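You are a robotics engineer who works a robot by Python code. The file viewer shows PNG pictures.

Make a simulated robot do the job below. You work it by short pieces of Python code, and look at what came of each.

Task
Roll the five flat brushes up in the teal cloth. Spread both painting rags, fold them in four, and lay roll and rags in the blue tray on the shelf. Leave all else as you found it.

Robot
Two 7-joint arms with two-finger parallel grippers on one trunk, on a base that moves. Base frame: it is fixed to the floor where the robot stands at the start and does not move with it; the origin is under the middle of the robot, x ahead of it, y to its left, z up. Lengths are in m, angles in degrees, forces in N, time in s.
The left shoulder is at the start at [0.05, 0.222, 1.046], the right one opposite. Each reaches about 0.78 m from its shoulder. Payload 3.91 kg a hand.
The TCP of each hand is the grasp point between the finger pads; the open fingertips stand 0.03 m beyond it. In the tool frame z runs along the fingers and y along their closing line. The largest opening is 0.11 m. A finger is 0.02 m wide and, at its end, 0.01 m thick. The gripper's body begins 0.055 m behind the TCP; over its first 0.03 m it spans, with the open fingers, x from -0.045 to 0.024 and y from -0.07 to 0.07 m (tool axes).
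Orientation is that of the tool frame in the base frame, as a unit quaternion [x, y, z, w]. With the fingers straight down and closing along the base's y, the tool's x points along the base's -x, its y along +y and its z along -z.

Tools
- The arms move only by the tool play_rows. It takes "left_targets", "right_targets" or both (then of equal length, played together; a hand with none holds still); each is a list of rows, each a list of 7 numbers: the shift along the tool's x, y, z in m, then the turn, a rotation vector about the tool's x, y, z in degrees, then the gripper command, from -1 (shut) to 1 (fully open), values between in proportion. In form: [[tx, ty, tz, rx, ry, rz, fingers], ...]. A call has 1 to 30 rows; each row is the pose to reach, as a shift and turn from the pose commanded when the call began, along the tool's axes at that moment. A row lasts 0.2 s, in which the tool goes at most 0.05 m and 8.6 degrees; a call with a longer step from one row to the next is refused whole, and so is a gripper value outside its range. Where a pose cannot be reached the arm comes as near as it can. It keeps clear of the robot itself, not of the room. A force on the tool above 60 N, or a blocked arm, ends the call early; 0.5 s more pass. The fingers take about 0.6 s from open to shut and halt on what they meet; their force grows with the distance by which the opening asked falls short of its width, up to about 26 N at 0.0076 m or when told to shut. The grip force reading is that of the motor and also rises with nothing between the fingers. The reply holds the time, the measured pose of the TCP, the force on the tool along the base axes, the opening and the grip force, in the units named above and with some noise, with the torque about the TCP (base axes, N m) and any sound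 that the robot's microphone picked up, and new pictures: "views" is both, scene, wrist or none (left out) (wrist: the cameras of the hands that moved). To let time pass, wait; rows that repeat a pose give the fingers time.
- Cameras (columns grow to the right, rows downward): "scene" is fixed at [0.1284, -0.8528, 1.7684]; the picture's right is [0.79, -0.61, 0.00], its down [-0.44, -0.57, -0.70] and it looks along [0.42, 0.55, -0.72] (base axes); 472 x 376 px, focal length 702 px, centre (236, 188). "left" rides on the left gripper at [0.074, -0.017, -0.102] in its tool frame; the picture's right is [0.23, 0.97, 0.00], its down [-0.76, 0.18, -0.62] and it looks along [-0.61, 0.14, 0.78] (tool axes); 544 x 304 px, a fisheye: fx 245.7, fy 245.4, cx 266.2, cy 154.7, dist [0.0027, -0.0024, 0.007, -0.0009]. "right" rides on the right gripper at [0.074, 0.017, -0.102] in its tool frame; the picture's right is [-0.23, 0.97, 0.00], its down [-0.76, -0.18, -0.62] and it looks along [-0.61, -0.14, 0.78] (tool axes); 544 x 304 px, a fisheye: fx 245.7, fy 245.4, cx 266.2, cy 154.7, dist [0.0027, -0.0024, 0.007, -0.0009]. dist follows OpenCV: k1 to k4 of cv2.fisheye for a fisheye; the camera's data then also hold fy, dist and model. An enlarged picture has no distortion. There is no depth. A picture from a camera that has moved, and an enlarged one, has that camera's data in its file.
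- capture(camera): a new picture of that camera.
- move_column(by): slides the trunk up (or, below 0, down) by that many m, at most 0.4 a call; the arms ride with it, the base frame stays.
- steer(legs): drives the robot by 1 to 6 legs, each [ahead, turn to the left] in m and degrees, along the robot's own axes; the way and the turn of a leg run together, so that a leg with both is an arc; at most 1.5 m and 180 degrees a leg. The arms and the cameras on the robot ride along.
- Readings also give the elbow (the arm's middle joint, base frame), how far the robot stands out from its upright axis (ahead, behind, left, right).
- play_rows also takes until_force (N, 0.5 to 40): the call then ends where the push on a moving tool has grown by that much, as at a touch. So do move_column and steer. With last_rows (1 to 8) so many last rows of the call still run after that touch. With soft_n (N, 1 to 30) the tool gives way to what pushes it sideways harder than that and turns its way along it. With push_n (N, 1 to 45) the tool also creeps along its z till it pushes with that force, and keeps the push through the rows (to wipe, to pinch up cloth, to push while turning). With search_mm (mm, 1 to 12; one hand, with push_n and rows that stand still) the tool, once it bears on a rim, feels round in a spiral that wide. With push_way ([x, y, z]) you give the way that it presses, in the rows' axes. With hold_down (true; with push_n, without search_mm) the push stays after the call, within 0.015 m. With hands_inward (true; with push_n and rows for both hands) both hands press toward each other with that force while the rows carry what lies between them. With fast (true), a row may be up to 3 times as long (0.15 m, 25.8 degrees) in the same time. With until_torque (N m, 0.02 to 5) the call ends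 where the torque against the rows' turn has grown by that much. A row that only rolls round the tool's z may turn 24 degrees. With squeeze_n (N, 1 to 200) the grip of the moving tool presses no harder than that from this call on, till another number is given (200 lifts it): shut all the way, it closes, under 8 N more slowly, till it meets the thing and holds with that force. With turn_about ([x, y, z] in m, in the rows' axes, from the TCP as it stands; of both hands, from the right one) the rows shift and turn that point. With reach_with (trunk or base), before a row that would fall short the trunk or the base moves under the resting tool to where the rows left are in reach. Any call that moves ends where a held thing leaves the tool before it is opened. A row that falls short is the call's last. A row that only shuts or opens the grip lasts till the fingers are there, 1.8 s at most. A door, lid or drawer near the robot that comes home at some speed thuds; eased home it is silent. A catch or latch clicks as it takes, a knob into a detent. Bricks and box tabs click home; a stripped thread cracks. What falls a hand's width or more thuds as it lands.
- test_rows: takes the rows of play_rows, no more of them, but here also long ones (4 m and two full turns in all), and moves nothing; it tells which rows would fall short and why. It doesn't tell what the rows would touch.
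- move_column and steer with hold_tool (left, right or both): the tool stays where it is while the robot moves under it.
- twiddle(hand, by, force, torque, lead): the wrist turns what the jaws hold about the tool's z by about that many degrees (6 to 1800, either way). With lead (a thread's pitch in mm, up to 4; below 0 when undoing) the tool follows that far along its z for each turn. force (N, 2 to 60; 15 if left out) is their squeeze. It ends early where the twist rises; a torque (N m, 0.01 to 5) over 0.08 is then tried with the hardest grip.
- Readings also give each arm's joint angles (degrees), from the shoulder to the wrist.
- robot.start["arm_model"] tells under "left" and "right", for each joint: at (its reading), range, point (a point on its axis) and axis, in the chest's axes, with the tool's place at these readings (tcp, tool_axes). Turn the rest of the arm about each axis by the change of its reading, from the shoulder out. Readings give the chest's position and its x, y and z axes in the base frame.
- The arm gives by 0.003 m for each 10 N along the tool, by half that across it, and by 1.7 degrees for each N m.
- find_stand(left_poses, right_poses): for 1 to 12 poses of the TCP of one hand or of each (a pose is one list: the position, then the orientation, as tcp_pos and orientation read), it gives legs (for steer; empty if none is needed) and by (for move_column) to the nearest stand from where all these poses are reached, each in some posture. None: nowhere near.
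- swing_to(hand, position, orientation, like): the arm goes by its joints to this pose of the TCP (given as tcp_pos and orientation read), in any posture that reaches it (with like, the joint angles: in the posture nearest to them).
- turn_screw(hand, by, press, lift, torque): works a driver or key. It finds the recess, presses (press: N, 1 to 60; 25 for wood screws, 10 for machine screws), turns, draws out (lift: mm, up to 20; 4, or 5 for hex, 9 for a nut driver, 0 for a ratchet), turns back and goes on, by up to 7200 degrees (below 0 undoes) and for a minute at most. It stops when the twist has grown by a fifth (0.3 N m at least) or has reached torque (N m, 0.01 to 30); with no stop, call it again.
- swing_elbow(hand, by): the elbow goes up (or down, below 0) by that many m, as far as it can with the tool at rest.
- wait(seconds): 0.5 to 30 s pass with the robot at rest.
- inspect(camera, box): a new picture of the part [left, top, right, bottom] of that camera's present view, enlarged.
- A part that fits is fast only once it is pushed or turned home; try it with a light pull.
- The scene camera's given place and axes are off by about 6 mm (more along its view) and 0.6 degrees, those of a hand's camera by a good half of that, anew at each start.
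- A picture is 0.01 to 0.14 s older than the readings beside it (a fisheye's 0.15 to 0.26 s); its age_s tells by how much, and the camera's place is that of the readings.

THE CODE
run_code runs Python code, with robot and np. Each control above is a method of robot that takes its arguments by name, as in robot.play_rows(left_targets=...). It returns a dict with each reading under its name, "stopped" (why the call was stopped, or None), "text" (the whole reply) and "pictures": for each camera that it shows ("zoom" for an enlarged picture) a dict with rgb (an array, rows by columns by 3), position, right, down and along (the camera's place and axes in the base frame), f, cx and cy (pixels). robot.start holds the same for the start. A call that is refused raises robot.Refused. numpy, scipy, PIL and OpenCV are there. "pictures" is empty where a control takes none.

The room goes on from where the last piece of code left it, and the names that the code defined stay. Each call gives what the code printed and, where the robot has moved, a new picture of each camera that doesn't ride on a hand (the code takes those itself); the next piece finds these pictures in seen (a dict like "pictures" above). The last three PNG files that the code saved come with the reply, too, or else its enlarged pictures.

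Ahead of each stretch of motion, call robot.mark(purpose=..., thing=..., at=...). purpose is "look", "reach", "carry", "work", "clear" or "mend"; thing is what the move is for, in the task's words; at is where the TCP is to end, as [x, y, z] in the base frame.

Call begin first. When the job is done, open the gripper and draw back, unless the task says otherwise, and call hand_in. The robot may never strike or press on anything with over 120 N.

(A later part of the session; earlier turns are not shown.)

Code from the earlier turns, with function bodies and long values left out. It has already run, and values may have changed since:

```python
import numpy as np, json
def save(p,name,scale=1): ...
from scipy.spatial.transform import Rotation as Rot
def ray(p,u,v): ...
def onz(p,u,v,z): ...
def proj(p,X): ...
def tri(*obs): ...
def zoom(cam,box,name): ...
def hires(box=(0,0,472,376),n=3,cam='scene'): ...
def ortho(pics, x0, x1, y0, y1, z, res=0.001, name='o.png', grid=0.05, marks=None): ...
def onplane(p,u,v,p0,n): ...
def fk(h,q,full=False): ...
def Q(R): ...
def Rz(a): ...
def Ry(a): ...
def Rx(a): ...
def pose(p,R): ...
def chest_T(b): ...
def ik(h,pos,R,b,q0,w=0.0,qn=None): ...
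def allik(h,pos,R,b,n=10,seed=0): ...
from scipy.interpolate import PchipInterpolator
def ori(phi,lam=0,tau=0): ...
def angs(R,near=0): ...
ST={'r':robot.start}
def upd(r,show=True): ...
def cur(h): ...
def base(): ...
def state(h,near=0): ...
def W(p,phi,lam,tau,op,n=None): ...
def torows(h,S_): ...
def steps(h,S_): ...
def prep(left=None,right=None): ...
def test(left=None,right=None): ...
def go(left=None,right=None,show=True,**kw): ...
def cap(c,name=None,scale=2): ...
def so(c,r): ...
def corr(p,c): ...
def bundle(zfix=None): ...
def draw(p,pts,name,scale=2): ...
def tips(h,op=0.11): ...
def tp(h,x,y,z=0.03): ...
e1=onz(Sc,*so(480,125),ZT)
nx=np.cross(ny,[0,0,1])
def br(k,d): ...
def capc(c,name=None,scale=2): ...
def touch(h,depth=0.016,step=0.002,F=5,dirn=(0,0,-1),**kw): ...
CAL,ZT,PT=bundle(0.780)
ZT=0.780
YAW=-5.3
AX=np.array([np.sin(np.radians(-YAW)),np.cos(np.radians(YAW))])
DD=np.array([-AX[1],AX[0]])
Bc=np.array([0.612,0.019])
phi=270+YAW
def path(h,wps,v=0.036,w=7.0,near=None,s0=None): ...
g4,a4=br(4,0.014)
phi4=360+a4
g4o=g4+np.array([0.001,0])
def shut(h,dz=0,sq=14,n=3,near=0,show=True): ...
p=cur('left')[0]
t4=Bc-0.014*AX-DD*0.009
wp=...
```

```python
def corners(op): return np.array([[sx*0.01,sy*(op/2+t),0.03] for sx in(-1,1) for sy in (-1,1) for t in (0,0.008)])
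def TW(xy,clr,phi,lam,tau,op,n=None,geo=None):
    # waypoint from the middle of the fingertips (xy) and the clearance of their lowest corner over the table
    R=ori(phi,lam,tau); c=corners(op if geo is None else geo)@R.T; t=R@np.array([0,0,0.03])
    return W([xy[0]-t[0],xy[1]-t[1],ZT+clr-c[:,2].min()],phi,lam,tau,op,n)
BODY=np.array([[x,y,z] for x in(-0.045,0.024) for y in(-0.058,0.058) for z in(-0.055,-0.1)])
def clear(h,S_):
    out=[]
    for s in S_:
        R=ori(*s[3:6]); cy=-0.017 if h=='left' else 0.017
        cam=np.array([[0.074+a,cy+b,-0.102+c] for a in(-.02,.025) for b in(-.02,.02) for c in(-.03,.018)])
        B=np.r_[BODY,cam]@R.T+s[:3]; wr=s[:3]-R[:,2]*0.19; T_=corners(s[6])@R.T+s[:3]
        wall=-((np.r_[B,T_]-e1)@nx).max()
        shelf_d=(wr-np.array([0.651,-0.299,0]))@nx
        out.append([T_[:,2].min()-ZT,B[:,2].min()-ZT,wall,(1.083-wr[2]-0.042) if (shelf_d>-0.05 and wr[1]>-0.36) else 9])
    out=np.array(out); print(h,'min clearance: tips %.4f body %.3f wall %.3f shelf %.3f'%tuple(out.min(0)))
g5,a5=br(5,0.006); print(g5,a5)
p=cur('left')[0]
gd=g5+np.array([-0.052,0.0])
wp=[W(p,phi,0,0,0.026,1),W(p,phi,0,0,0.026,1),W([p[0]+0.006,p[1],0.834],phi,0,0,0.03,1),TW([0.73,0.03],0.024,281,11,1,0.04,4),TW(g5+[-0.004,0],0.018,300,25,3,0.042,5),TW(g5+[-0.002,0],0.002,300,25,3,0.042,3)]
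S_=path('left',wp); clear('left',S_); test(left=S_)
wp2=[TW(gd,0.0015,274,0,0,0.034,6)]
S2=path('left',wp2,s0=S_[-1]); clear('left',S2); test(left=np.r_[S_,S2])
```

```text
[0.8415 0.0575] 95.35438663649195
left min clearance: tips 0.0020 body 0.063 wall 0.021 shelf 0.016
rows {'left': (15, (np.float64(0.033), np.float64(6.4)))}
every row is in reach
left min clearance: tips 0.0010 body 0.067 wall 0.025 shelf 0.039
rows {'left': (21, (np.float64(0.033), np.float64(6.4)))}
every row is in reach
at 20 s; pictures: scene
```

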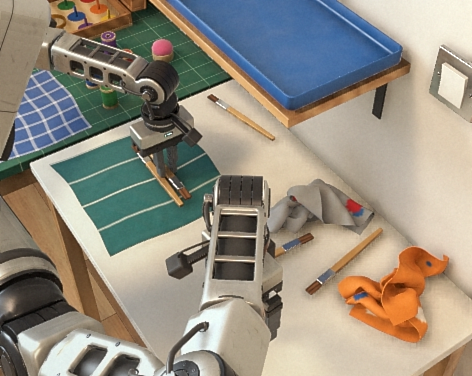

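```python
wp=[W(p,phi,0,0,0.026,1),W(p,phi,0,0,0.026,1),W([p[0]+0.006,p[1],0.833],phi,0,0,0.03,1),TW([0.73,0.03],0.021,281,12,1,0.04,4),TW(g5+[-0.002,0],0.017,300,25,3,0.042,5),TW(g5+[0.0,0],0.002,300,25,3,0.042,3)]
robot.mark(purpose='reach',thing='flat brush',at=[*gd,0.8115])
r=go(left=wp)
L2=capc('left','l.png',2.5)
Z=zoom('scene',[110,60,290,220],'z1.png')
```

```text
left [0.8344 0.0671 0.8152] [-60.3  25.3   3. ] open 0.0403 gf 0.0 F [1.2, -0.4, 0.9] q [81, 22, -80, 32, -82, 69, -55] el [0.5, 0.164, 1.006]
right [ 0.4735 -0.4151  0.9743] [179.8   0.   -0.1] open 0.11 gf 0.1 F [-0.5, -1.3, -1.4] q [-13, 123, 29, 130, -57, 79, -131] el [0.273, -0.618, 1.209]
t 23.6 stopped None chest [0.1687, -0.1515, 1.0466] {}
["left joints allow a turn about the tool's z of: [110.0, -230.0]"]
at 24 s; pictures: scene, l.png, z1.png
```

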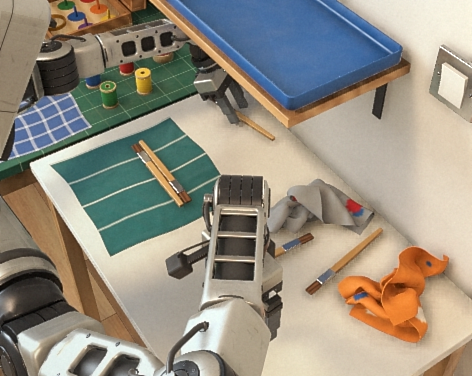

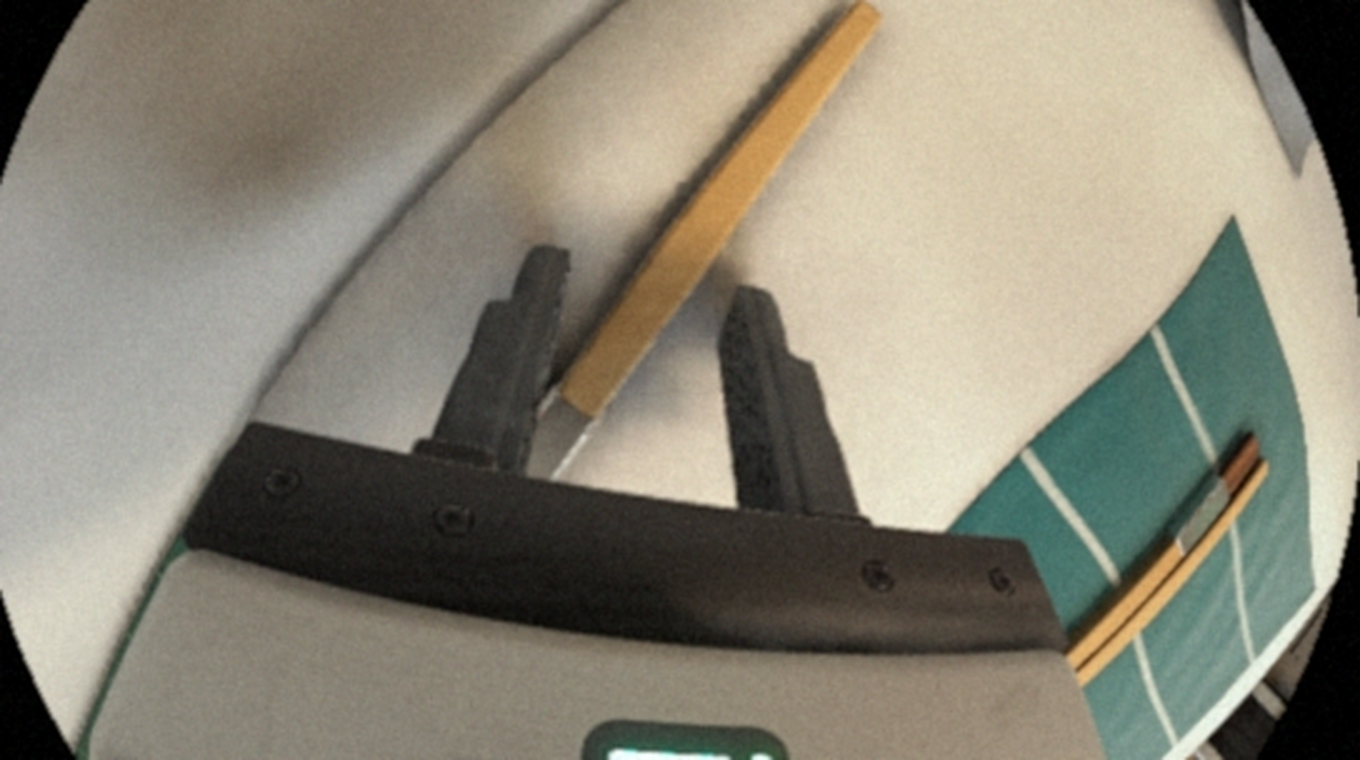

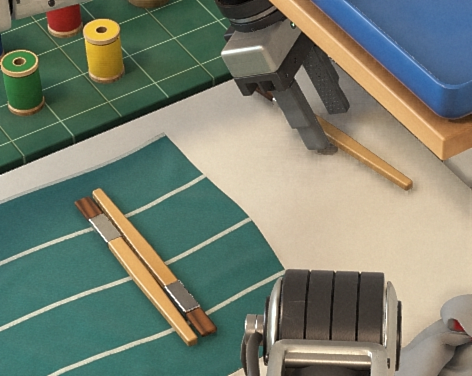

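```python
wp2=[TW(gd,0.002,274,0,0,0.03,6),TW(gd,0.002,274,0,0,0.0,1,geo=0.03),TW(gd,0.002,274,0,0,0.0,1,geo=0.03)]
S2=path('left',wp2); clear('left',S2)
r=go(left=S2,squeeze_n=14)
L2=capc('left','l.png',2.5)
Z=corr(zoom('scene',[110,60,290,220],'z1.png'),CAL['scene'])
```

```text
left min clearance: tips 0.0015 body 0.069 wall 0.026 shelf 0.039
left [0.7896 0.0574 0.8118] [-86.   -0.2   0. ] open 0.0142 gf 11.9 F [-1.4, -0.3, -1.8] q [86, 15, -91, 34, -91, 86, -67] el [0.511, 0.129, 1.025]
right [ 0.4735 -0.4151  0.9743] [179.8   0.   -0.1] open 0.11 gf 0.1 F [-1.0, -0.6, -0.7] q [-13, 123, 29, 130, -57, 79, -131] el [0.273, -0.618, 1.209]
t 26.3 stopped None chest [0.1687, -0.1514, 1.0466] {}
["left joints allow a turn about the tool's z of: [100.0, -240.0]"]
at 26 s; pictures: scene, l.png, z1.png
```

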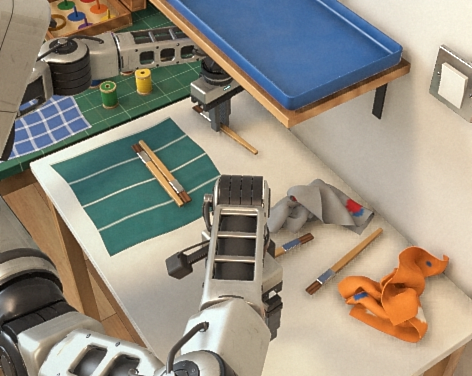

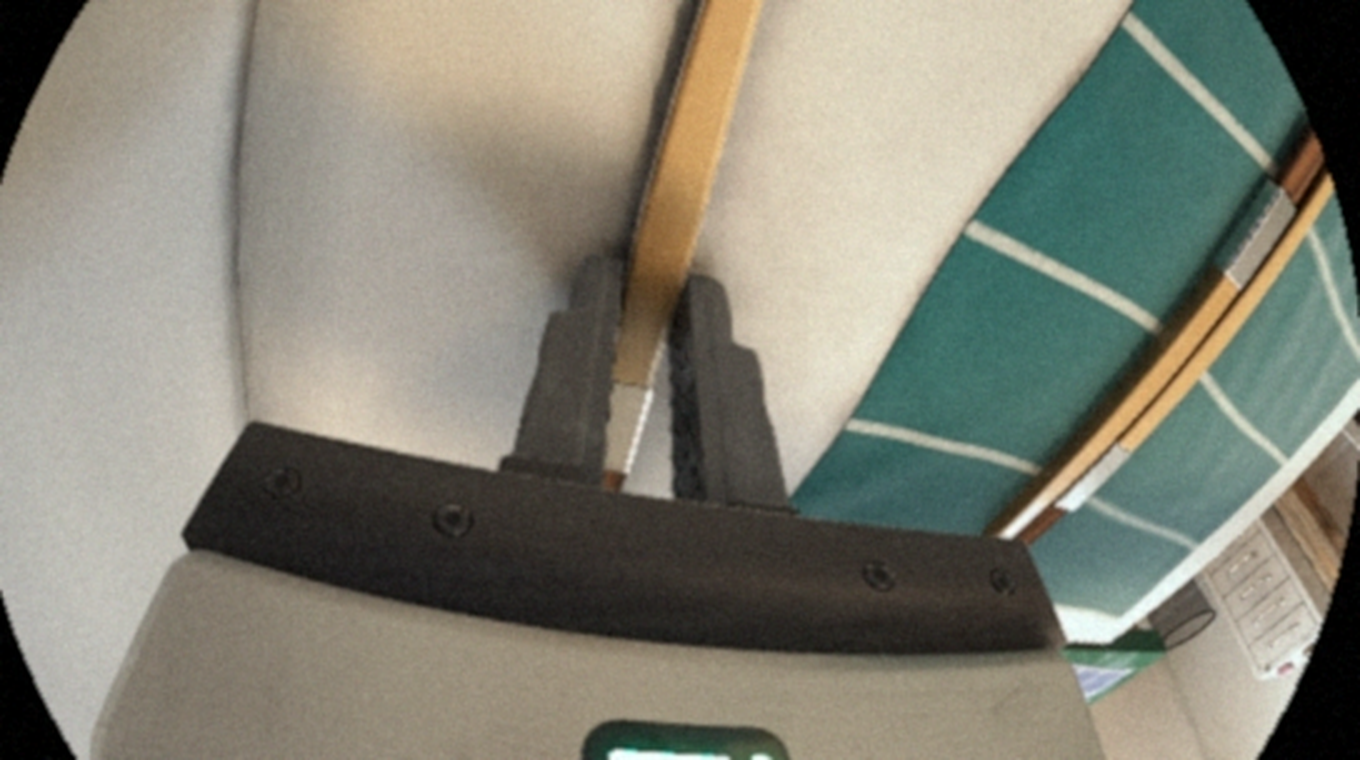

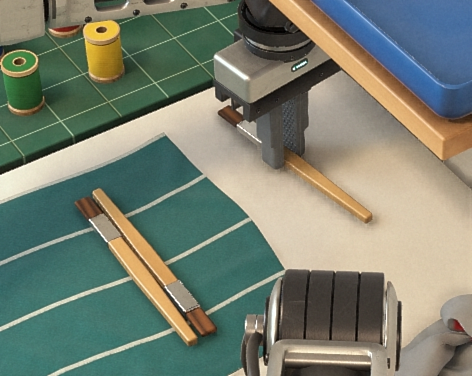

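```python
p=cur('left')[0]
t5=Bc+0.013*AX-DD*0.0085
robot.mark(purpose='carry',thing='flat brush',at=[*t5,0.824])
wp=[W([p[0]-0.012,p[1]-0.002,0.824],273,0,0,0,2),W([0.68,0.04,0.832],267,0,0,0,3),W([*t5,0.832],phi,0,0,0,3),W([*t5,0.8245],phi,0,0,0,2)]
r=go(left=wp)
L2=capc('left','l.png',2.5)
g2,a2=br(2,0.008); g3,a3=br(3,0.012); print(g2,a2,g3,a3)
def swingsim(h,q1):
    q0=np.array(ST['r'][h+'_joint angles']); c,Rc=chest_T(base())
    for t in np.linspace(0,1,9):
        p,R,pts=fk(h,q0+(q1-q0)*t,True); print(round(t,2),'tcp',(Rc@p+c).round(3),'z',(Rc@R[:,2]).round(2),'wr',(Rc@pts[5]+c).round(2),'el',(Rc@pts[3]+c).round(2))
for ph in (a2,a2+180):
    q,e,el,wr=ik('right',[0.58,-0.30,0.90],ori(ph,15 if ph<90 else -15,0),base(),[85,30,-88,80,-90,75,45 if ph<90 else -130]); print(q.round(0),e,el,wr)
    swingsim('right',q)
```

```text
left [0.6216 0.0308 0.8245] [-94.9   0.3   0. ] open 0.0142 gf 11.8 F [-1.2, -0.5, -1.7] q [87, 44, -93, 100, -92, 86, -38] el [0.448, 0.262, 1.035]
right [ 0.4735 -0.4151  0.9744] [179.8   0.   -0.1] open 0.11 gf 0.0 F [-1.1, -0.7, -0.7] q [-13, 123, 29, 130, -57, 79, -131] el [0.273, -0.618, 1.209]
t 28.8 stopped None chest [0.1687, -0.1514, 1.0465] {}
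["left joints allow a turn about the tool's z of: [130.0, -210.0]"]
[ 0.6478 -0.2769] -6.2372210034496955 [ 0.737 -0.367] -174.15572457607314
[ 95.  44. -88. 120. -99.  91.  82.] 0.00010400713286416641 [ 0.4415 -0.5686  1.0678] [ 0.5312 -0.2947  1.0835]
0.0 tcp [ 0.472 -0.417  0.974] z [-0.  0. -1.] wr [ 0.47 -0.42  1.16] el [ 0.27 -0.62  1.21]
0.12 tcp [ 0.478 -0.46   0.97 ] z [ 0.07  0.08 -0.99] wr [ 0.46 -0.47  1.16] el [ 0.23 -0.65  1.17]
0.25 tcp [ 0.483 -0.481  0.952] z [ 0.12  0.16 -0.98] wr [ 0.46 -0.51  1.14] el [ 0.22 -0.66  1.12]
0.38 tcp [ 0.495 -0.477  0.929] z [ 0.14  0.25 -0.96] wr [ 0.47 -0.52  1.11] el [ 0.22 -0.67  1.07]
0.5 tcp [ 0.513 -0.451  0.908] z [ 0.13  0.31 -0.94] wr [ 0.49 -0.51  1.09] el [ 0.25 -0.67  1.03]
0.62 tcp [ 0.532 -0.41   0.895] z [ 0.11  0.33 -0.94] wr [ 0.51 -0.47  1.07] el [ 0.3  -0.66  1.  ]
0.75 tcp [ 0.55  -0.365  0.891] z [ 0.11  0.27 -0.96] wr [ 0.53 -0.42  1.07] el [ 0.35 -0.63  1.  ]
0.88 tcp [ 0.565 -0.325  0.893] z [ 0.15  0.15 -0.98] wr [ 0.54 -0.35  1.08] el [ 0.4  -0.61  1.02]
1.0 tcp [ 0.58 -0.3   0.9 ] z [ 0.26 -0.03 -0.97] wr [ 0.53 -0.29  1.08] el [ 0.44 -0.57  1.07]
[ 95.  44. -89. 120. -99.  90. -98.] 9.741824246877327e-05 [ 0.4414 -0.5687  1.0685] [ 0.5311 -0.2947  1.0835]
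0.0 tcp [ 0.472 -0.417  0.974] z [-0.  0. -1.] wr [ 0.47 -0.42  1.16] el [ 0.27 -0.62  1.21]
0.12 tcp [ 0.478 -0.46   0.97 ] z [ 0.07  0.08 -0.99] wr [ 0.46 -0.47  1.16] el [ 0.23 -0.65  1.17]
0.25 tcp [ 0.483 -0.481  0.952] z [ 0.12  0.17 -0.98] wr [ 0.46 -0.51  1.14] el [ 0.22 -0.66  1.12]
0.38 tcp [ 0.495 -0.477  0.929] z [ 0.14  0.25 -0.96] wr [ 0.47 -0.52  1.11] el [ 0.22 -0.67  1.07]
0.5 tcp [ 0.513 -0.45   0.908] z [ 0.13  0.31 -0.94] wr [ 0.49 -0.51  1.09] el [ 0.25 -0.67  1.03]
0.62 tcp [ 0.532 -0.41   0.896] z [ 0.11  0.33 -0.94] wr [ 0.51 -0.47  1.07] el [ 0.3  -0.66  1.  ]
0.75 tcp [ 0.55  -0.364  0.891] z [ 0.11  0.27 -0.95] wr [ 0.53 -0.42  1.07] el [ 0.35 -0.63  1.  ]
0.88 tcp [ 0.565 -0.325  0.893] z [ 0.15  0.15 -0.98] wr [ 0.54 -0.35  1.08] el [ 0.4  -0.61  1.02]
1.0 tcp [ 0.58 -0.3   0.9 ] z [ 0.26 -0.03 -0.97] wr [ 0.53 -0.29  1.08] el [ 0.44 -0.57  1.07]
at 29 s; pictures: scene, l.png
```

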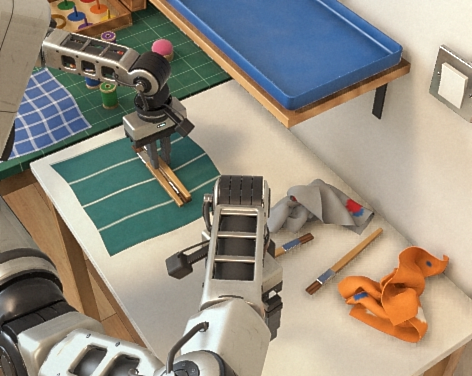

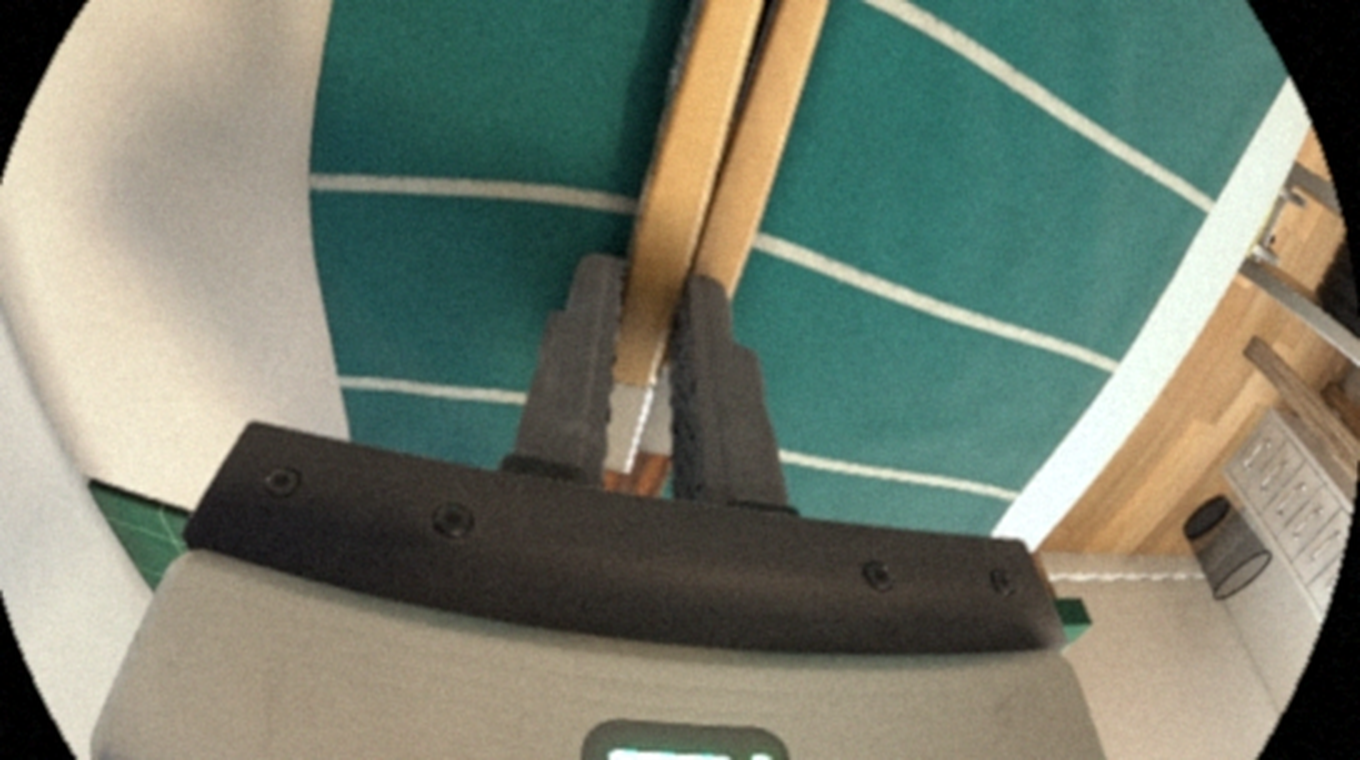

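```python
p=cur('left')[0]
robot.mark(purpose='clear',thing='flat brush',at=[0.675,0.18,0.845])
wp=[W(p,phi,0,0,0.026,1),W(p,phi,0,0,0.026,1),W([p[0],p[1]+0.003,0.842],phi+2,0,0,0.028,2),W([0.645,0.12,0.848],310,9,0,0.035,6),W([0.675,0.18,0.845],355,18,0,0.04,6)]
S_=path('left',wp); clear('left',S_)
r=go(left=S_)
ph3=a3+180
tgt=[0.64,-0.375,0.875]
q,e,el,wr=ik('right',tgt,ori(ph3,18,0),base(),[85,35,-88,100,-90,75,60]); print(q.round(0),e,el,wr); swingsim('right',q)
robot.mark(purpose='reach',thing='flat brush',at=[*g3,0.813])
r=upd(robot.swing_to(hand='right',position=tgt,orientation=list(map(float,Q(ori(ph3,18,0)))),like=list(map(float,q))))
R2=capc('right','r.png',2.5)
Z=corr(zoom('scene',[110,110,230,220],'z1.png'),CAL['scene'])
```

```text
left min clearance: tips 0.0145 body 0.100 wall 0.171 shelf 9.000
left [0.6761 0.1799 0.846 ] [-5.2 17.8  0.2] open 0.0383 gf 0.0 F [-0.5, -0.4, -1.7] q [87, 64, -90, 98, -101, 73, 30] el [0.369, 0.329, 1.037]
right [ 0.4736 -0.4151  0.9743] [179.8   0.   -0.1] open 0.11 gf 0.0 F [-1.7, 0.2, -1.4] q [-13, 123, 29, 130, -57, 79, -131] el [0.272, -0.618, 1.207]
t 32.4 stopped None chest [0.1688, -0.1514, 1.0438] {}
["left joints allow a turn about the tool's z of: [200.0, -140.0]"]
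[  92.   55.  -90.  111. -102.   80.   51.] 3.489032352232415e-05 [ 0.4025 -0.6072  1.0489] [ 0.5816 -0.381   1.0557]
0.0 tcp [ 0.472 -0.417  0.974] z [-0.  0. -1.] wr [ 0.47 -0.42  1.16] el [ 0.27 -0.62  1.21]
0.12 tcp [ 0.486 -0.464  0.972] z [ 0.09  0.07 -0.99] wr [ 0.47 -0.48  1.16] el [ 0.23 -0.64  1.17]
0.25 tcp [ 0.497 -0.495  0.957] z [ 0.16  0.14 -0.98] wr [ 0.47 -0.52  1.14] el [ 0.21 -0.66  1.13]
0.38 tcp [ 0.512 -0.505  0.933] z [ 0.2   0.21 -0.96] wr [ 0.47 -0.54  1.11] el [ 0.22 -0.67  1.08]
0.5 tcp [ 0.534 -0.495  0.907] z [ 0.22  0.26 -0.94] wr [ 0.49 -0.54  1.09] el [ 0.24 -0.67  1.04]
0.62 tcp [ 0.56  -0.468  0.886] z [ 0.22  0.28 -0.93] wr [ 0.52 -0.52  1.06] el [ 0.27 -0.67  1.02]
0.75 tcp [ 0.587 -0.433  0.873] z [ 0.22  0.26 -0.94] wr [ 0.55 -0.48  1.05] el [ 0.32 -0.65  1.01]
0.88 tcp [ 0.614 -0.399  0.869] z [ 0.24  0.17 -0.95] wr [ 0.57 -0.43  1.05] el [ 0.36 -0.63  1.02]
1.0 tcp [ 0.64  -0.375  0.875] z [ 0.31  0.03 -0.95] wr [ 0.58 -0.38  1.06] el [ 0.4  -0.61  1.05]
left [0.6758 0.1798 0.8453] [-5.3 18.   0.3] open 0.0383 gf 0.1 F [-1.2, -1.6, -2.3] q [87, 64, -90, 98, -101, 72, 30] el [0.368, 0.329, 1.04]
right [ 0.6397 -0.375   0.8747] [ 5.9 17.7 -0.1] open 0.11 gf 0.1 F [-1.8, -1.3, -2.0] q [92, 55, -91, 111, -102, 79, 51] el [0.403, -0.607, 1.054]
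t 36.5 stopped None chest [0.1688, -0.1514, 1.0466] {}
at 37 s; pictures: scene, r.png, z1.png
```

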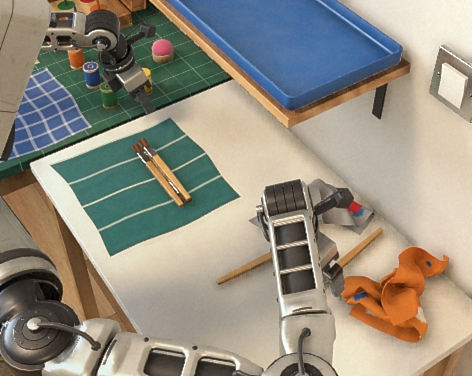

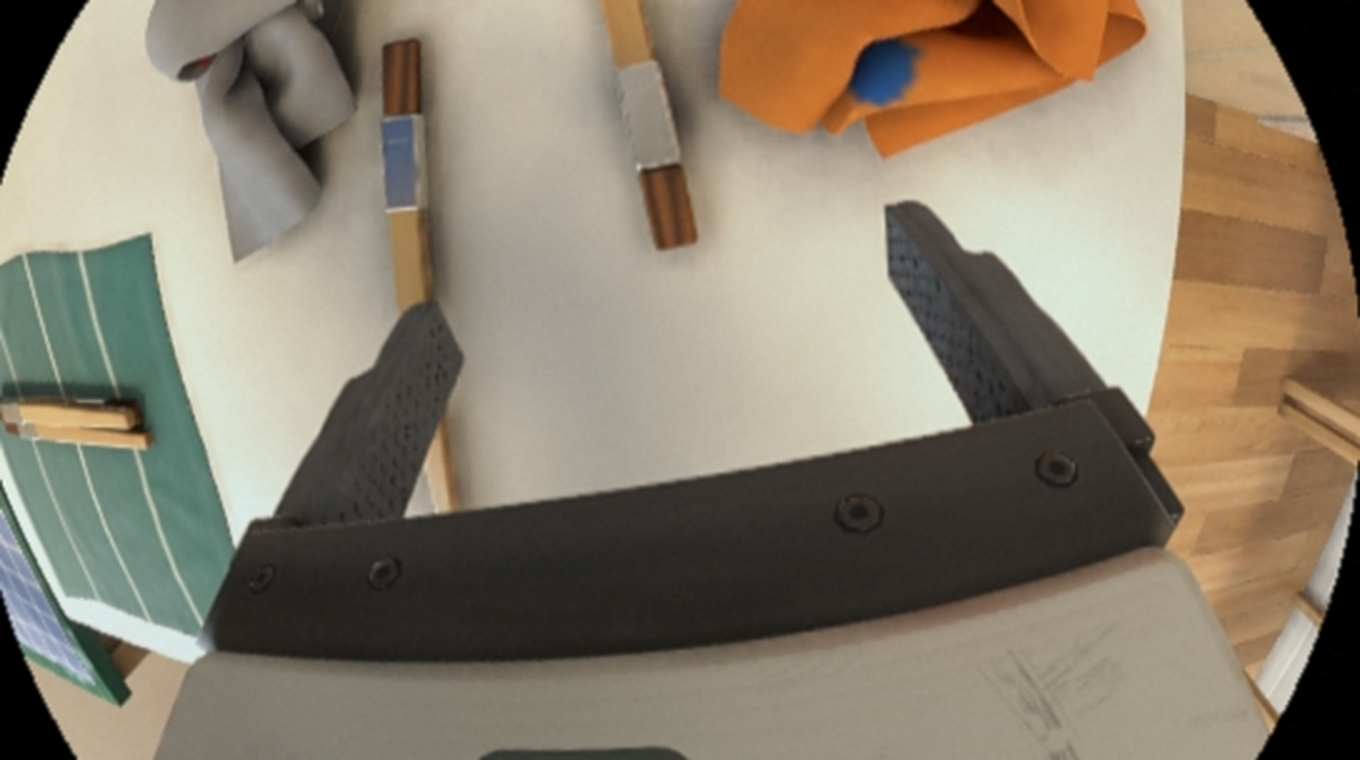

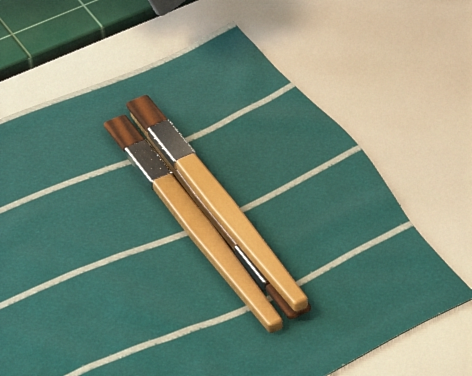

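```python
print(onz(R2,677/2.5,245/2.5,ZT+0.006),PT['b3b'],onz(R2,638/2.5,65/2.5,ZT+0.009),onz(R2,402/2.5,41/2.5,ZT+0.006),PT['b2b'])
wp=[TW(g3+[-0.035,-0.003],0.035,ph3,14,0,0.04,3),TW(g3+[0,0],0.018,ph3,12,0,0.03,2),TW(g3,0.0015,ph3,12,0,0.03,3)]
S_=path('right',wp); clear('right',S_); test(right=S_)
r=go(right=S_)
R2=capc('right','r.png',2.5)
```

```text
[ 0.6496 -0.374   0.786 ] [ 0.6485 -0.3761] [ 0.7103 -0.3688  0.789 ] [ 0.7372 -0.2877  0.786 ] [ 0.7391 -0.2869]
right min clearance: tips 0.0015 body 0.077 wall 0.060 shelf 9.000
rows {'right': (8, (np.float64(0.024), np.float64(1.3)))}
every row is in reach
left [0.6757 0.1797 0.8459] [-5.3 18.   0.3] open 0.0383 gf 0.1 F [-1.4, -1.6, -2.5] q [87, 64, -90, 98, -101, 72, 30] el [0.368, 0.329, 1.04]
right [ 0.7309 -0.3679  0.8134] [ 5.6 12.3 -0. ] open 0.0297 gf 0.0 F [-0.9, -0.2, -1.8] q [86, 39, -92, 80, -100, 75, 37] el [0.461, -0.545, 1.027]
t 38.6 stopped None chest [0.1686, -0.1515, 1.0468] {}
["right joints allow a turn about the tool's z of: [140.0, -210.0]"]
at 39 s; pictures: scene, r.png
```

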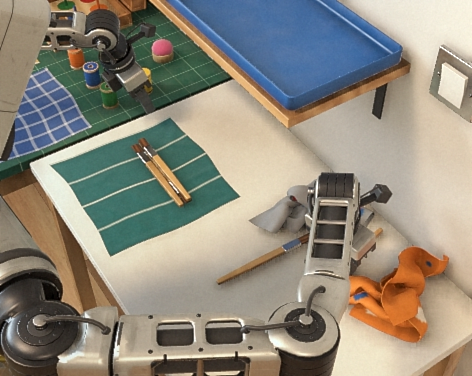

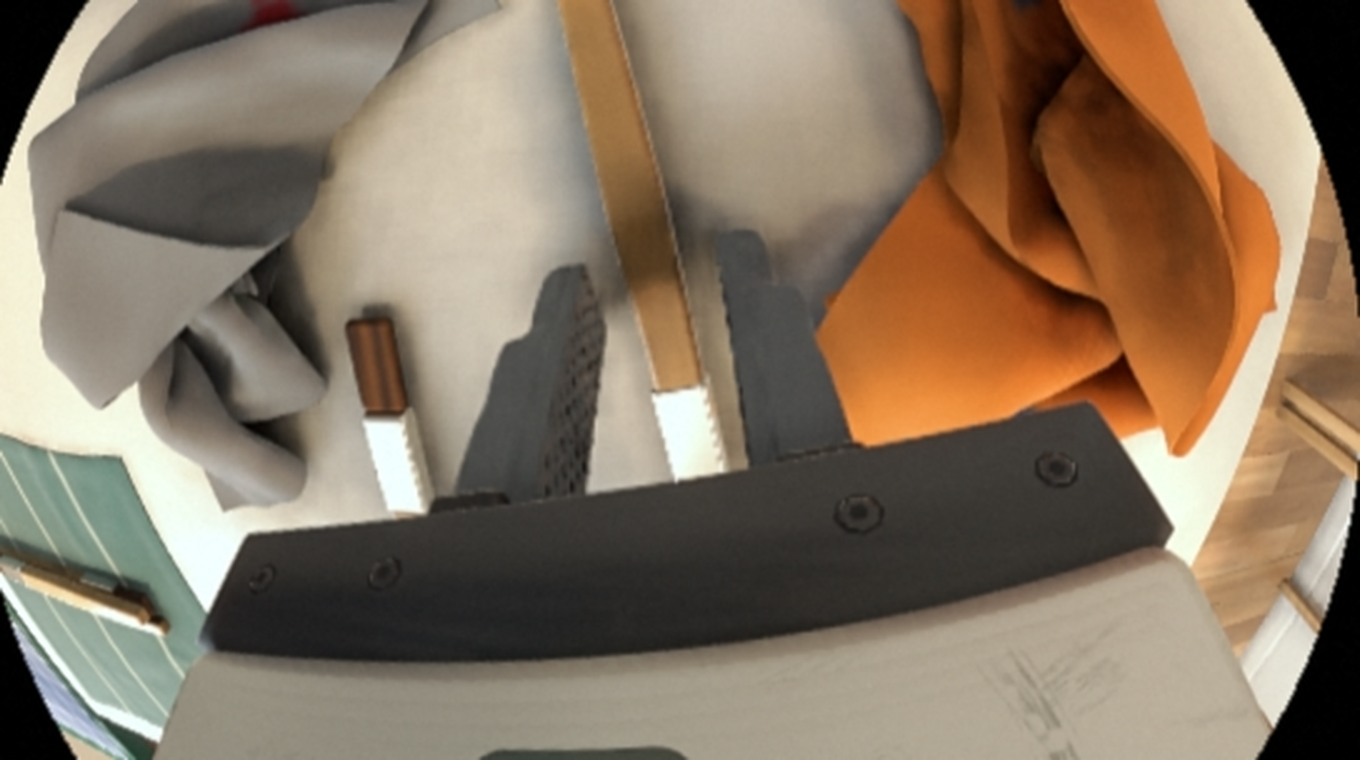

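```python
RAG0=[R2]
r=shut('right',0,n=2)
t3=Bc-0.012*AX+DD*0.0078
phr=90+YAW
wp=[TW(g3+[-0.012,0],0.022,ph3,12,0,0,2),TW([0.63,-0.335],0.05,15,12,0,0,4),TW([0.585,-0.17],0.055,58,12,0,0,6),TW(t3+[-0.002,-0.012],0.04,phr,12,0,0,5),TW(t3,0.022,phr,12,0,0,3)]
S_=path('right',wp); clear('right',S_); t=test(right=S_)
robot.mark(purpose='carry',thing='flat brush',at=list(S_[-1,:3]))
if 'every row' in t and ST['r']['right_opening']>0.011:
    r=go(right=S_)
    R2=capc('right','r.png',2.5)
```

```text
left [0.6758 0.1797 0.8458] [-5.3 18.   0.3] open 0.0383 gf 0.2 F [-1.3, -1.6, -2.3] q [87, 64, -90, 98, -101, 72, 30] el [0.368, 0.329, 1.04]
right [ 0.731  -0.3678  0.8132] [ 5.6 12.3 -0. ] open 0.0142 gf 13.1 F [-0.6, -0.6, -0.8] q [86, 39, -92, 80, -100, 75, 37] el [0.462, -0.545, 1.027]
t 39.9 stopped None chest [0.1687, -0.1514, 1.0468] {}
["right joints allow a turn about the tool's z of: [140.0, -210.0]"]
right min clearance: tips 0.0126 body 0.088 wall 0.064 shelf -0.003
rows {'right': (20, (np.float64(0.041), np.float64(8.3)))}
every row is in reach
left [0.6758 0.1797 0.8458] [-5.3 18.   0.3] open 0.0383 gf 0.1 F [-1.1, -1.7, -2.7] q [88, 64, -90, 98, -100, 72, 30] el [0.368, 0.329, 1.038]
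right [0.6022 0.0011 0.8347] [84.6 12.4  0.2] open 0.0142 gf 12.6 F [-1.1, -1.9, -1.3] q [87, -8, -91, 68, -91, 76, -9] el [0.51, -0.314, 1.028]
t 44.4 stopped None chest [0.1687, -0.1515, 1.044] {}
["right joints allow a turn about the tool's z of: [180.0, -160.0]"]
at 44 s; pictures: scene, r.png
```

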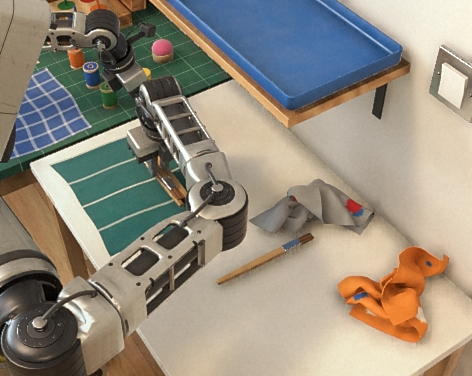

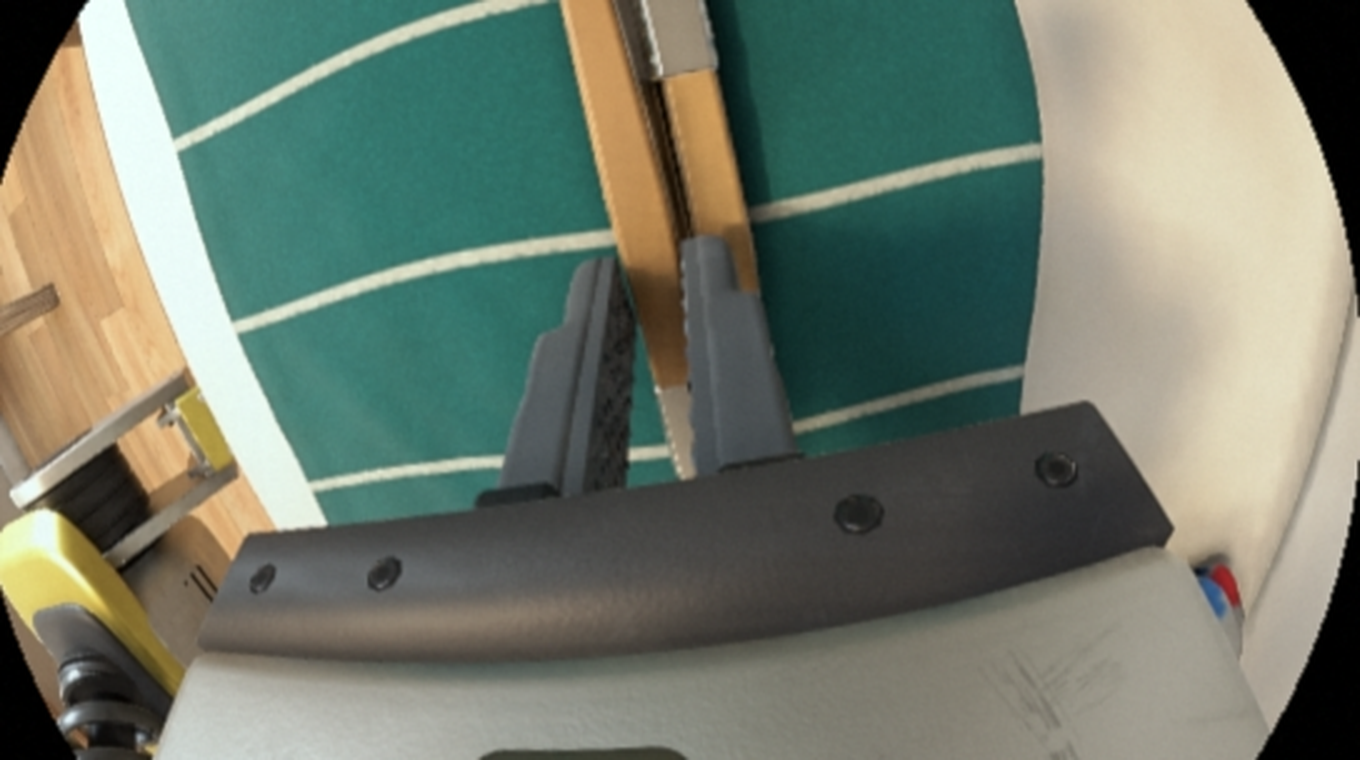

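```python
def loc(X): return np.array([(X[:2]-Bc)@DD,(X[:2]-Bc)@AX,X[2]-ZT])
for u,v,z in ((665,80,.80),(718,72,.80),(690,230,.80),(752,230,.80),(580,80,.8085),(645,100,.8085),(618,230,.8085),(680,230,.8085),(562,2,.8085),(610,2,.8085)): print(u,v,loc(onz(R2,u/2.5,v/2.5,z)))
Z=corr(zoom('scene',[140,150,210,215],'z1.png'),CAL['scene'])
Z=corr(zoom('right',[190,0,350,130],'z2.png'),CAL['right'])
```

```text
665 80 [-0.0031  0.0349  0.02  ]
718 72 [-0.0152  0.0342  0.02  ]
690 230 [-0.001  -0.0012  0.02  ]
752 230 [-0.0154 -0.0041  0.02  ]
580 80 [0.0143 0.0391 0.0285]
645 100 [0.0016 0.0312 0.0285]
618 230 [0.0144 0.004  0.0285]
680 230 [0.0007 0.001  0.0285]
562 2 [0.0139 0.0574 0.0285]
610 2 [0.0039 0.0545 0.0285]
at 44 s; pictures: z1.png, z2.png
```

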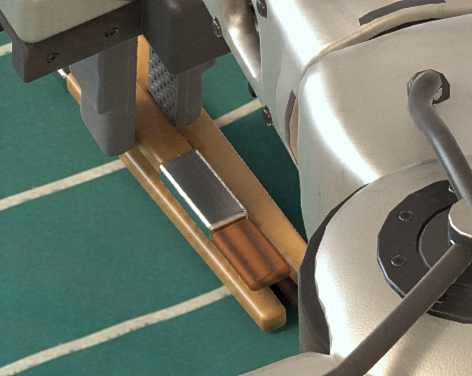

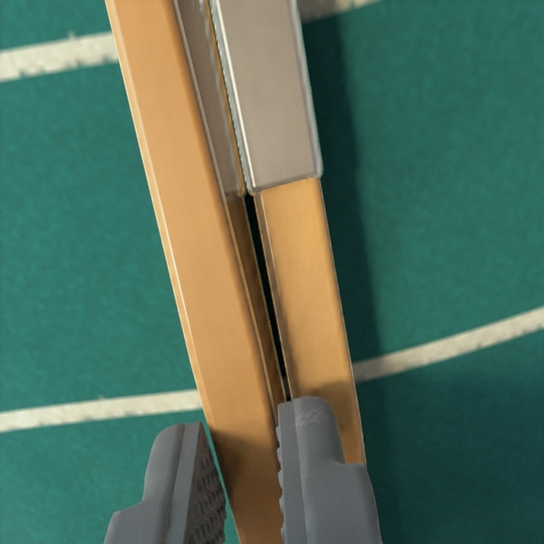

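```python
p=cur('right')[0]
wp=[W(p,phr,12,0,0.025,1),W(p,phr,12,0,0.025,1),W([p[0],p[1]-0.006,p[2]+0.014],phr-2,12,0,0.026,1),TW([0.62,-0.16],0.04,38,12,0,0.03,6),TW(g2,0.022,a2,12,0,0.03,6),TW(g2,0.0015,a2,12,0,0.03,3)]
S_=path('right',wp); clear('right',S_); t=test(right=S_)
robot.mark(purpose='reach',thing='flat brush',at=list(S_[-1,:3]))
if 'every row' in t:
    r=go(right=S_)
    R2=capc('right','r.png',2.5); RAG0.append(R2)
    Z=corr(zoom('scene',[110,110,230,220],'z1.png'),CAL['scene'])
```

```text
right min clearance: tips 0.0015 body 0.077 wall 0.161 shelf 9.000
rows {'right': (18, (np.float64(0.031), np.float64(8.3)))}
every row is in reach
left [0.6758 0.1797 0.8458] [-5.3 18.   0.3] open 0.0383 gf 0.0 F [-0.8, -1.7, -2.8] q [88, 64, -90, 98, -101, 72, 30] el [0.368, 0.329, 1.038]
right [ 0.6428 -0.2766  0.8146] [-5.9 12.  -0.3] open 0.0283 gf 0.0 F [-0.9, -1.5, -0.4] q [88, 34, -96, 102, -104, 80, 74] el [0.474, -0.527, 1.036]
t 48.3 stopped None chest [0.1688, -0.1515, 1.0447] {}
["right joints allow a turn about the tool's z of: [100.0, -250.0]"]
at 48 s; pictures: scene, r.png, z1.png
```

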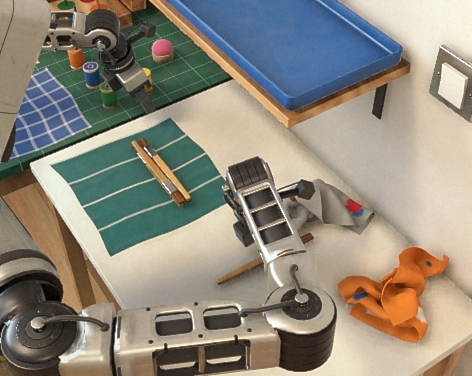

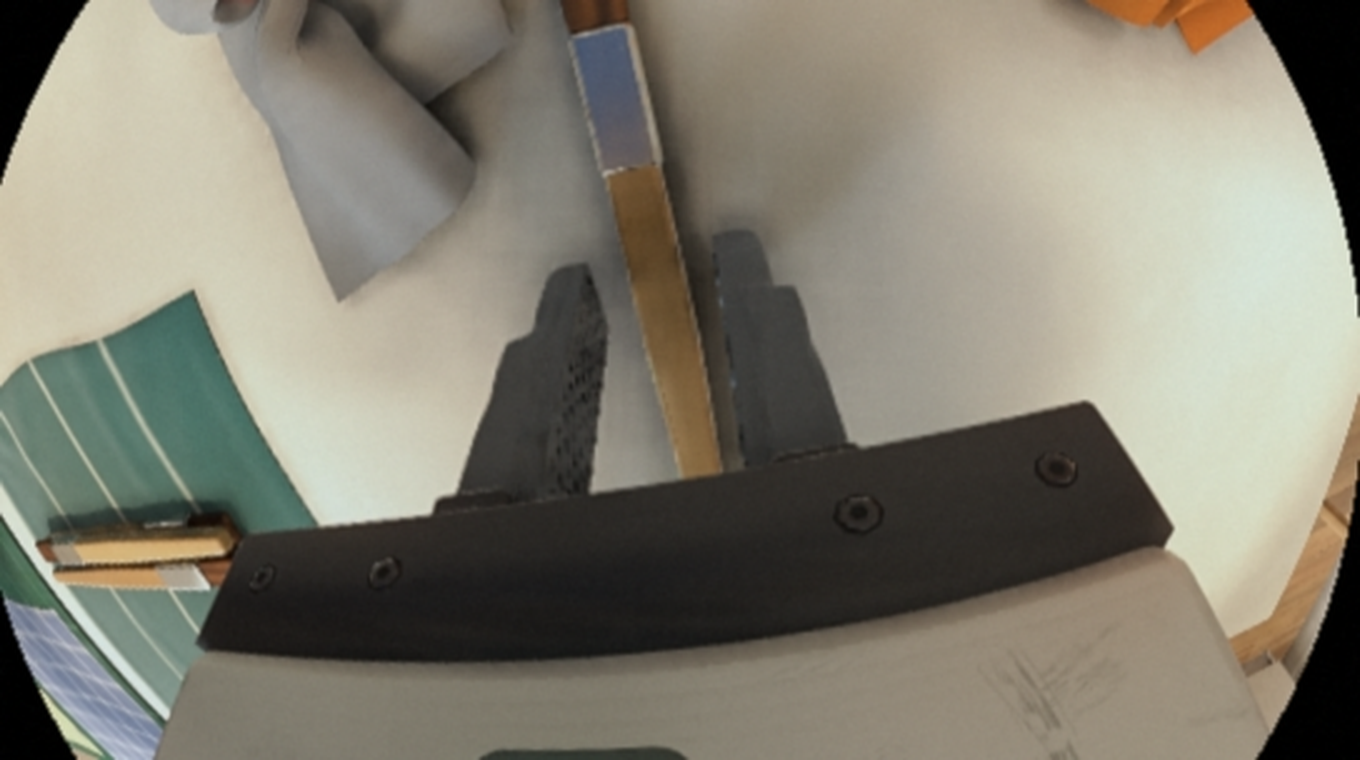

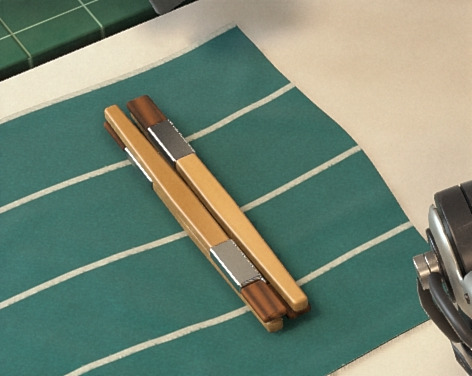

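```python
r=shut('right',-0.0012,n=2,show=False); print(ST['r']['right_opening'])
t2=Bc+0.008*AX
wp=[TW(g2+[-0.01,0.003],0.025,a2+3,12,0,0,2),TW([0.6,-0.15],0.046,48,12,0,0,7),TW(t2+[-0.001,-0.012],0.039,phr,12,0,0,5),TW(t2,0.0225,phr,12,0,0,3)]
S_=path('right',wp); clear('right',S_); t=test(right=S_)
robot.mark(purpose='carry',thing='flat brush',at=list(S_[-1,:3]))
if 'every row' in t and ST['r']['right_opening']>0.011:
    r=go(right=S_)
    R2=capc('right','r.png',2.5)
    L2=capc('left','l.png',2.5)
```

```text
0.0146
right min clearance: tips 0.0155 body 0.091 wall 0.166 shelf 9.000
rows {'right': (17, (np.float64(0.04), np.float64(8.3)))}
every row is in reach
left [0.6758 0.1797 0.8458] [-5.3 18.   0.3] open 0.0383 gf 0.0 F [0.1, -1.8, -2.9] q [88, 64, -90, 98, -101, 72, 30] el [0.368, 0.329, 1.039]
right [0.6118 0.0214 0.8326] [84.7 12.  -0.1] open 0.0142 gf 12.7 F [0.4, -1.6, -1.2] q [87, -13, -91, 59, -90, 76, -12] el [0.503, -0.287, 1.029]
t 53.0 stopped None chest [0.1687, -0.1514, 1.0456] {}
["right joints allow a turn about the tool's z of: [180.0, -160.0]"]
at 53 s; pictures: scene, r.png, l.png
```

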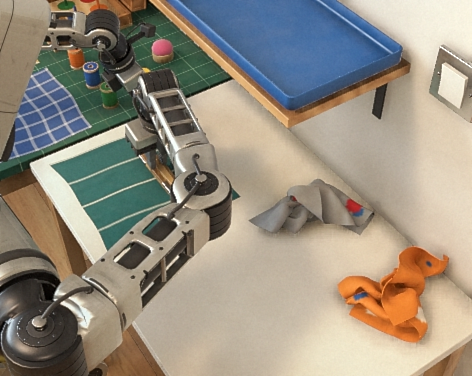

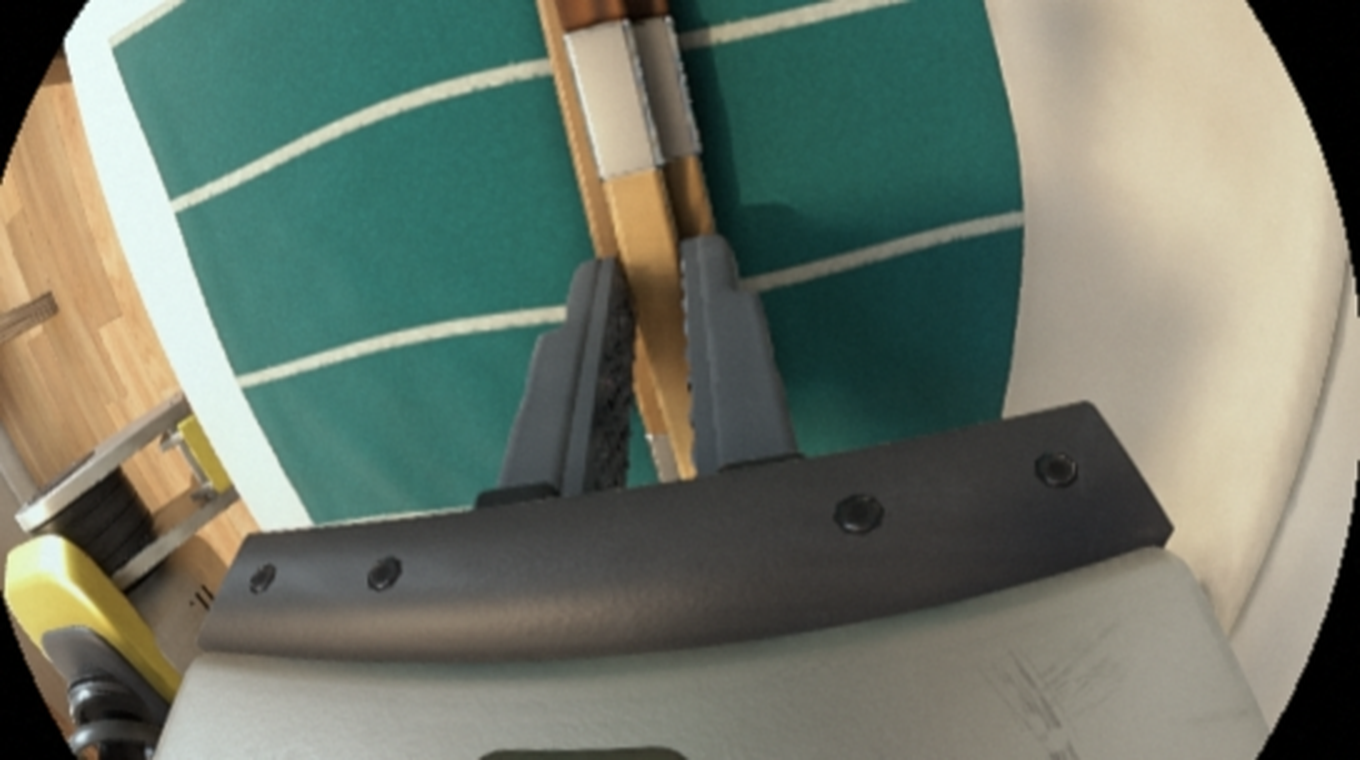

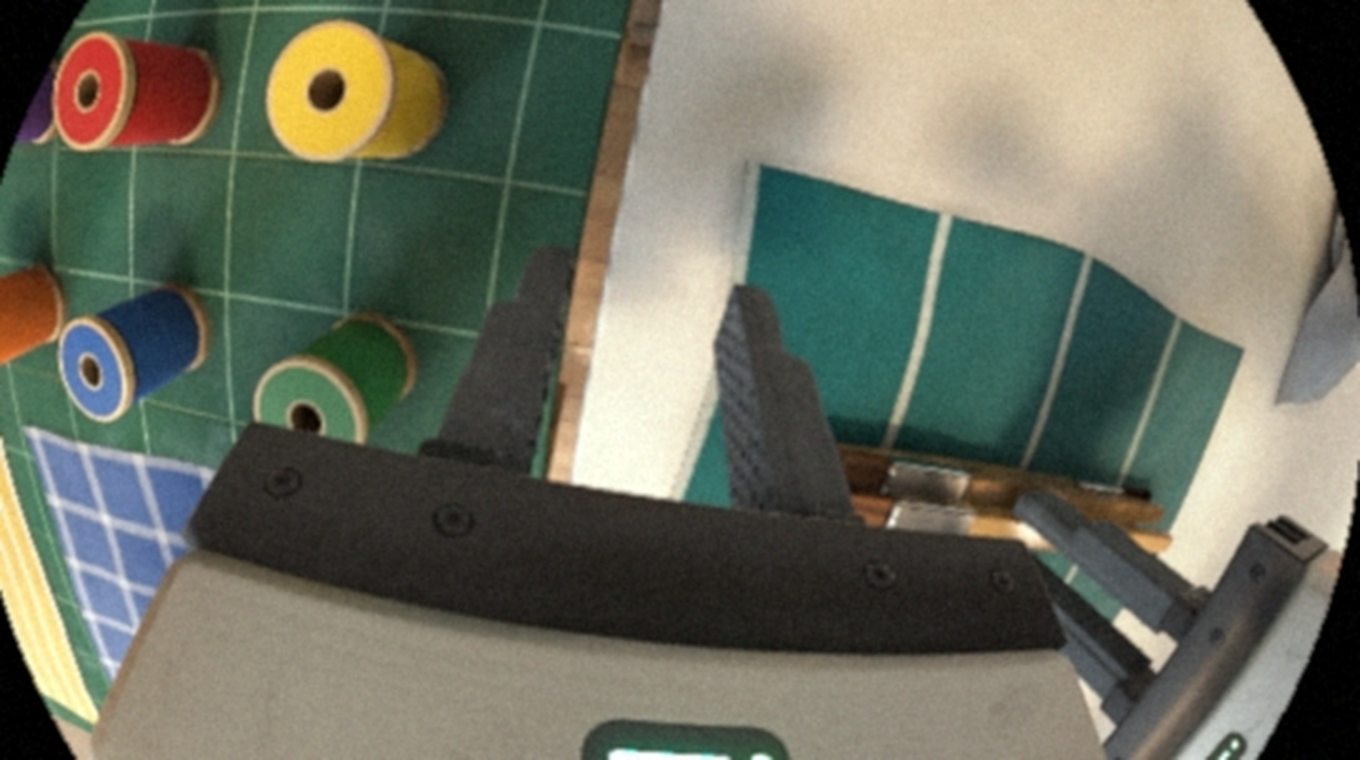

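```python
p=cur('right')[0]
pl=np.array([0.7152,0.122]); pr=np.array([0.693,-0.1005])
wr_=[W(p,phr,12,0,0.025,1),W(p,phr,12,0,0.025,1),W([p[0]+0.002,p[1]-0.005,p[2]+0.014],phr-2,12,0,0.026,1),TW([0.655,-0.06],0.034,42,9,0,0.032,6),TW(pr,0.015,-5,3,0,0.032,6),TW(pr,0.0045,-5,2,0,0.032,2)]
Sr=path('right',wr_)
Sl=path('left',[TW([0.70,0.15],0.026,-5,11,0,0.034,4),TW(pl,0.014,-5,3,0,0.032,4),TW(pl,0.0045,-5,2,0,0.032,2)])
Sl=np.r_[[state('left')]*(len(Sr)-len(Sl)),Sl]
clear('right',Sr);clear('left',Sl); t=test(left=Sl,right=Sr)
robot.mark(purpose='reach',thing='teal cloth',at=list(Sr[-1,:3]))
if 'every row' in t:
    r=go(left=Sl,right=Sr)
    R2=capc('right','r.png',2.5)
    L2=capc('left','l.png',2.5)
```

```text
right min clearance: tips 0.0045 body 0.088 wall 0.108 shelf 0.008
left min clearance: tips 0.0045 body 0.088 wall 0.103 shelf 0.016
rows {'left': (17, (np.float64(0.012), np.float64(2.4))), 'right': (17, (np.float64(0.018), np.float64(8.3)))}
every row is in reach
left [0.7139 0.1216 0.8143] [-4.9  2.1  0.1] open 0.0322 gf 0.1 F [-0.8, -1.2, 0.0] q [86, 42, -91, 74, -93, 84, 27] el [0.453, 0.256, 1.029]
right [ 0.6921 -0.1011  0.8155] [-4.9  2.  -0.3] open 0.0322 gf 0.0 F [-1.5, -0.9, -1.2] q [87, -5, -95, 52, -91, 84, 62] el [0.512, -0.329, 1.031]
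t 56.8 stopped None chest [0.1687, -0.1515, 1.0456] {}
["left joints allow a turn about the tool's z of: [190.0, -140.0]", "right joints allow a turn about the tool's z of: [110.0, -230.0]"]
at 57 s; pictures: scene, r.png, l.png
```

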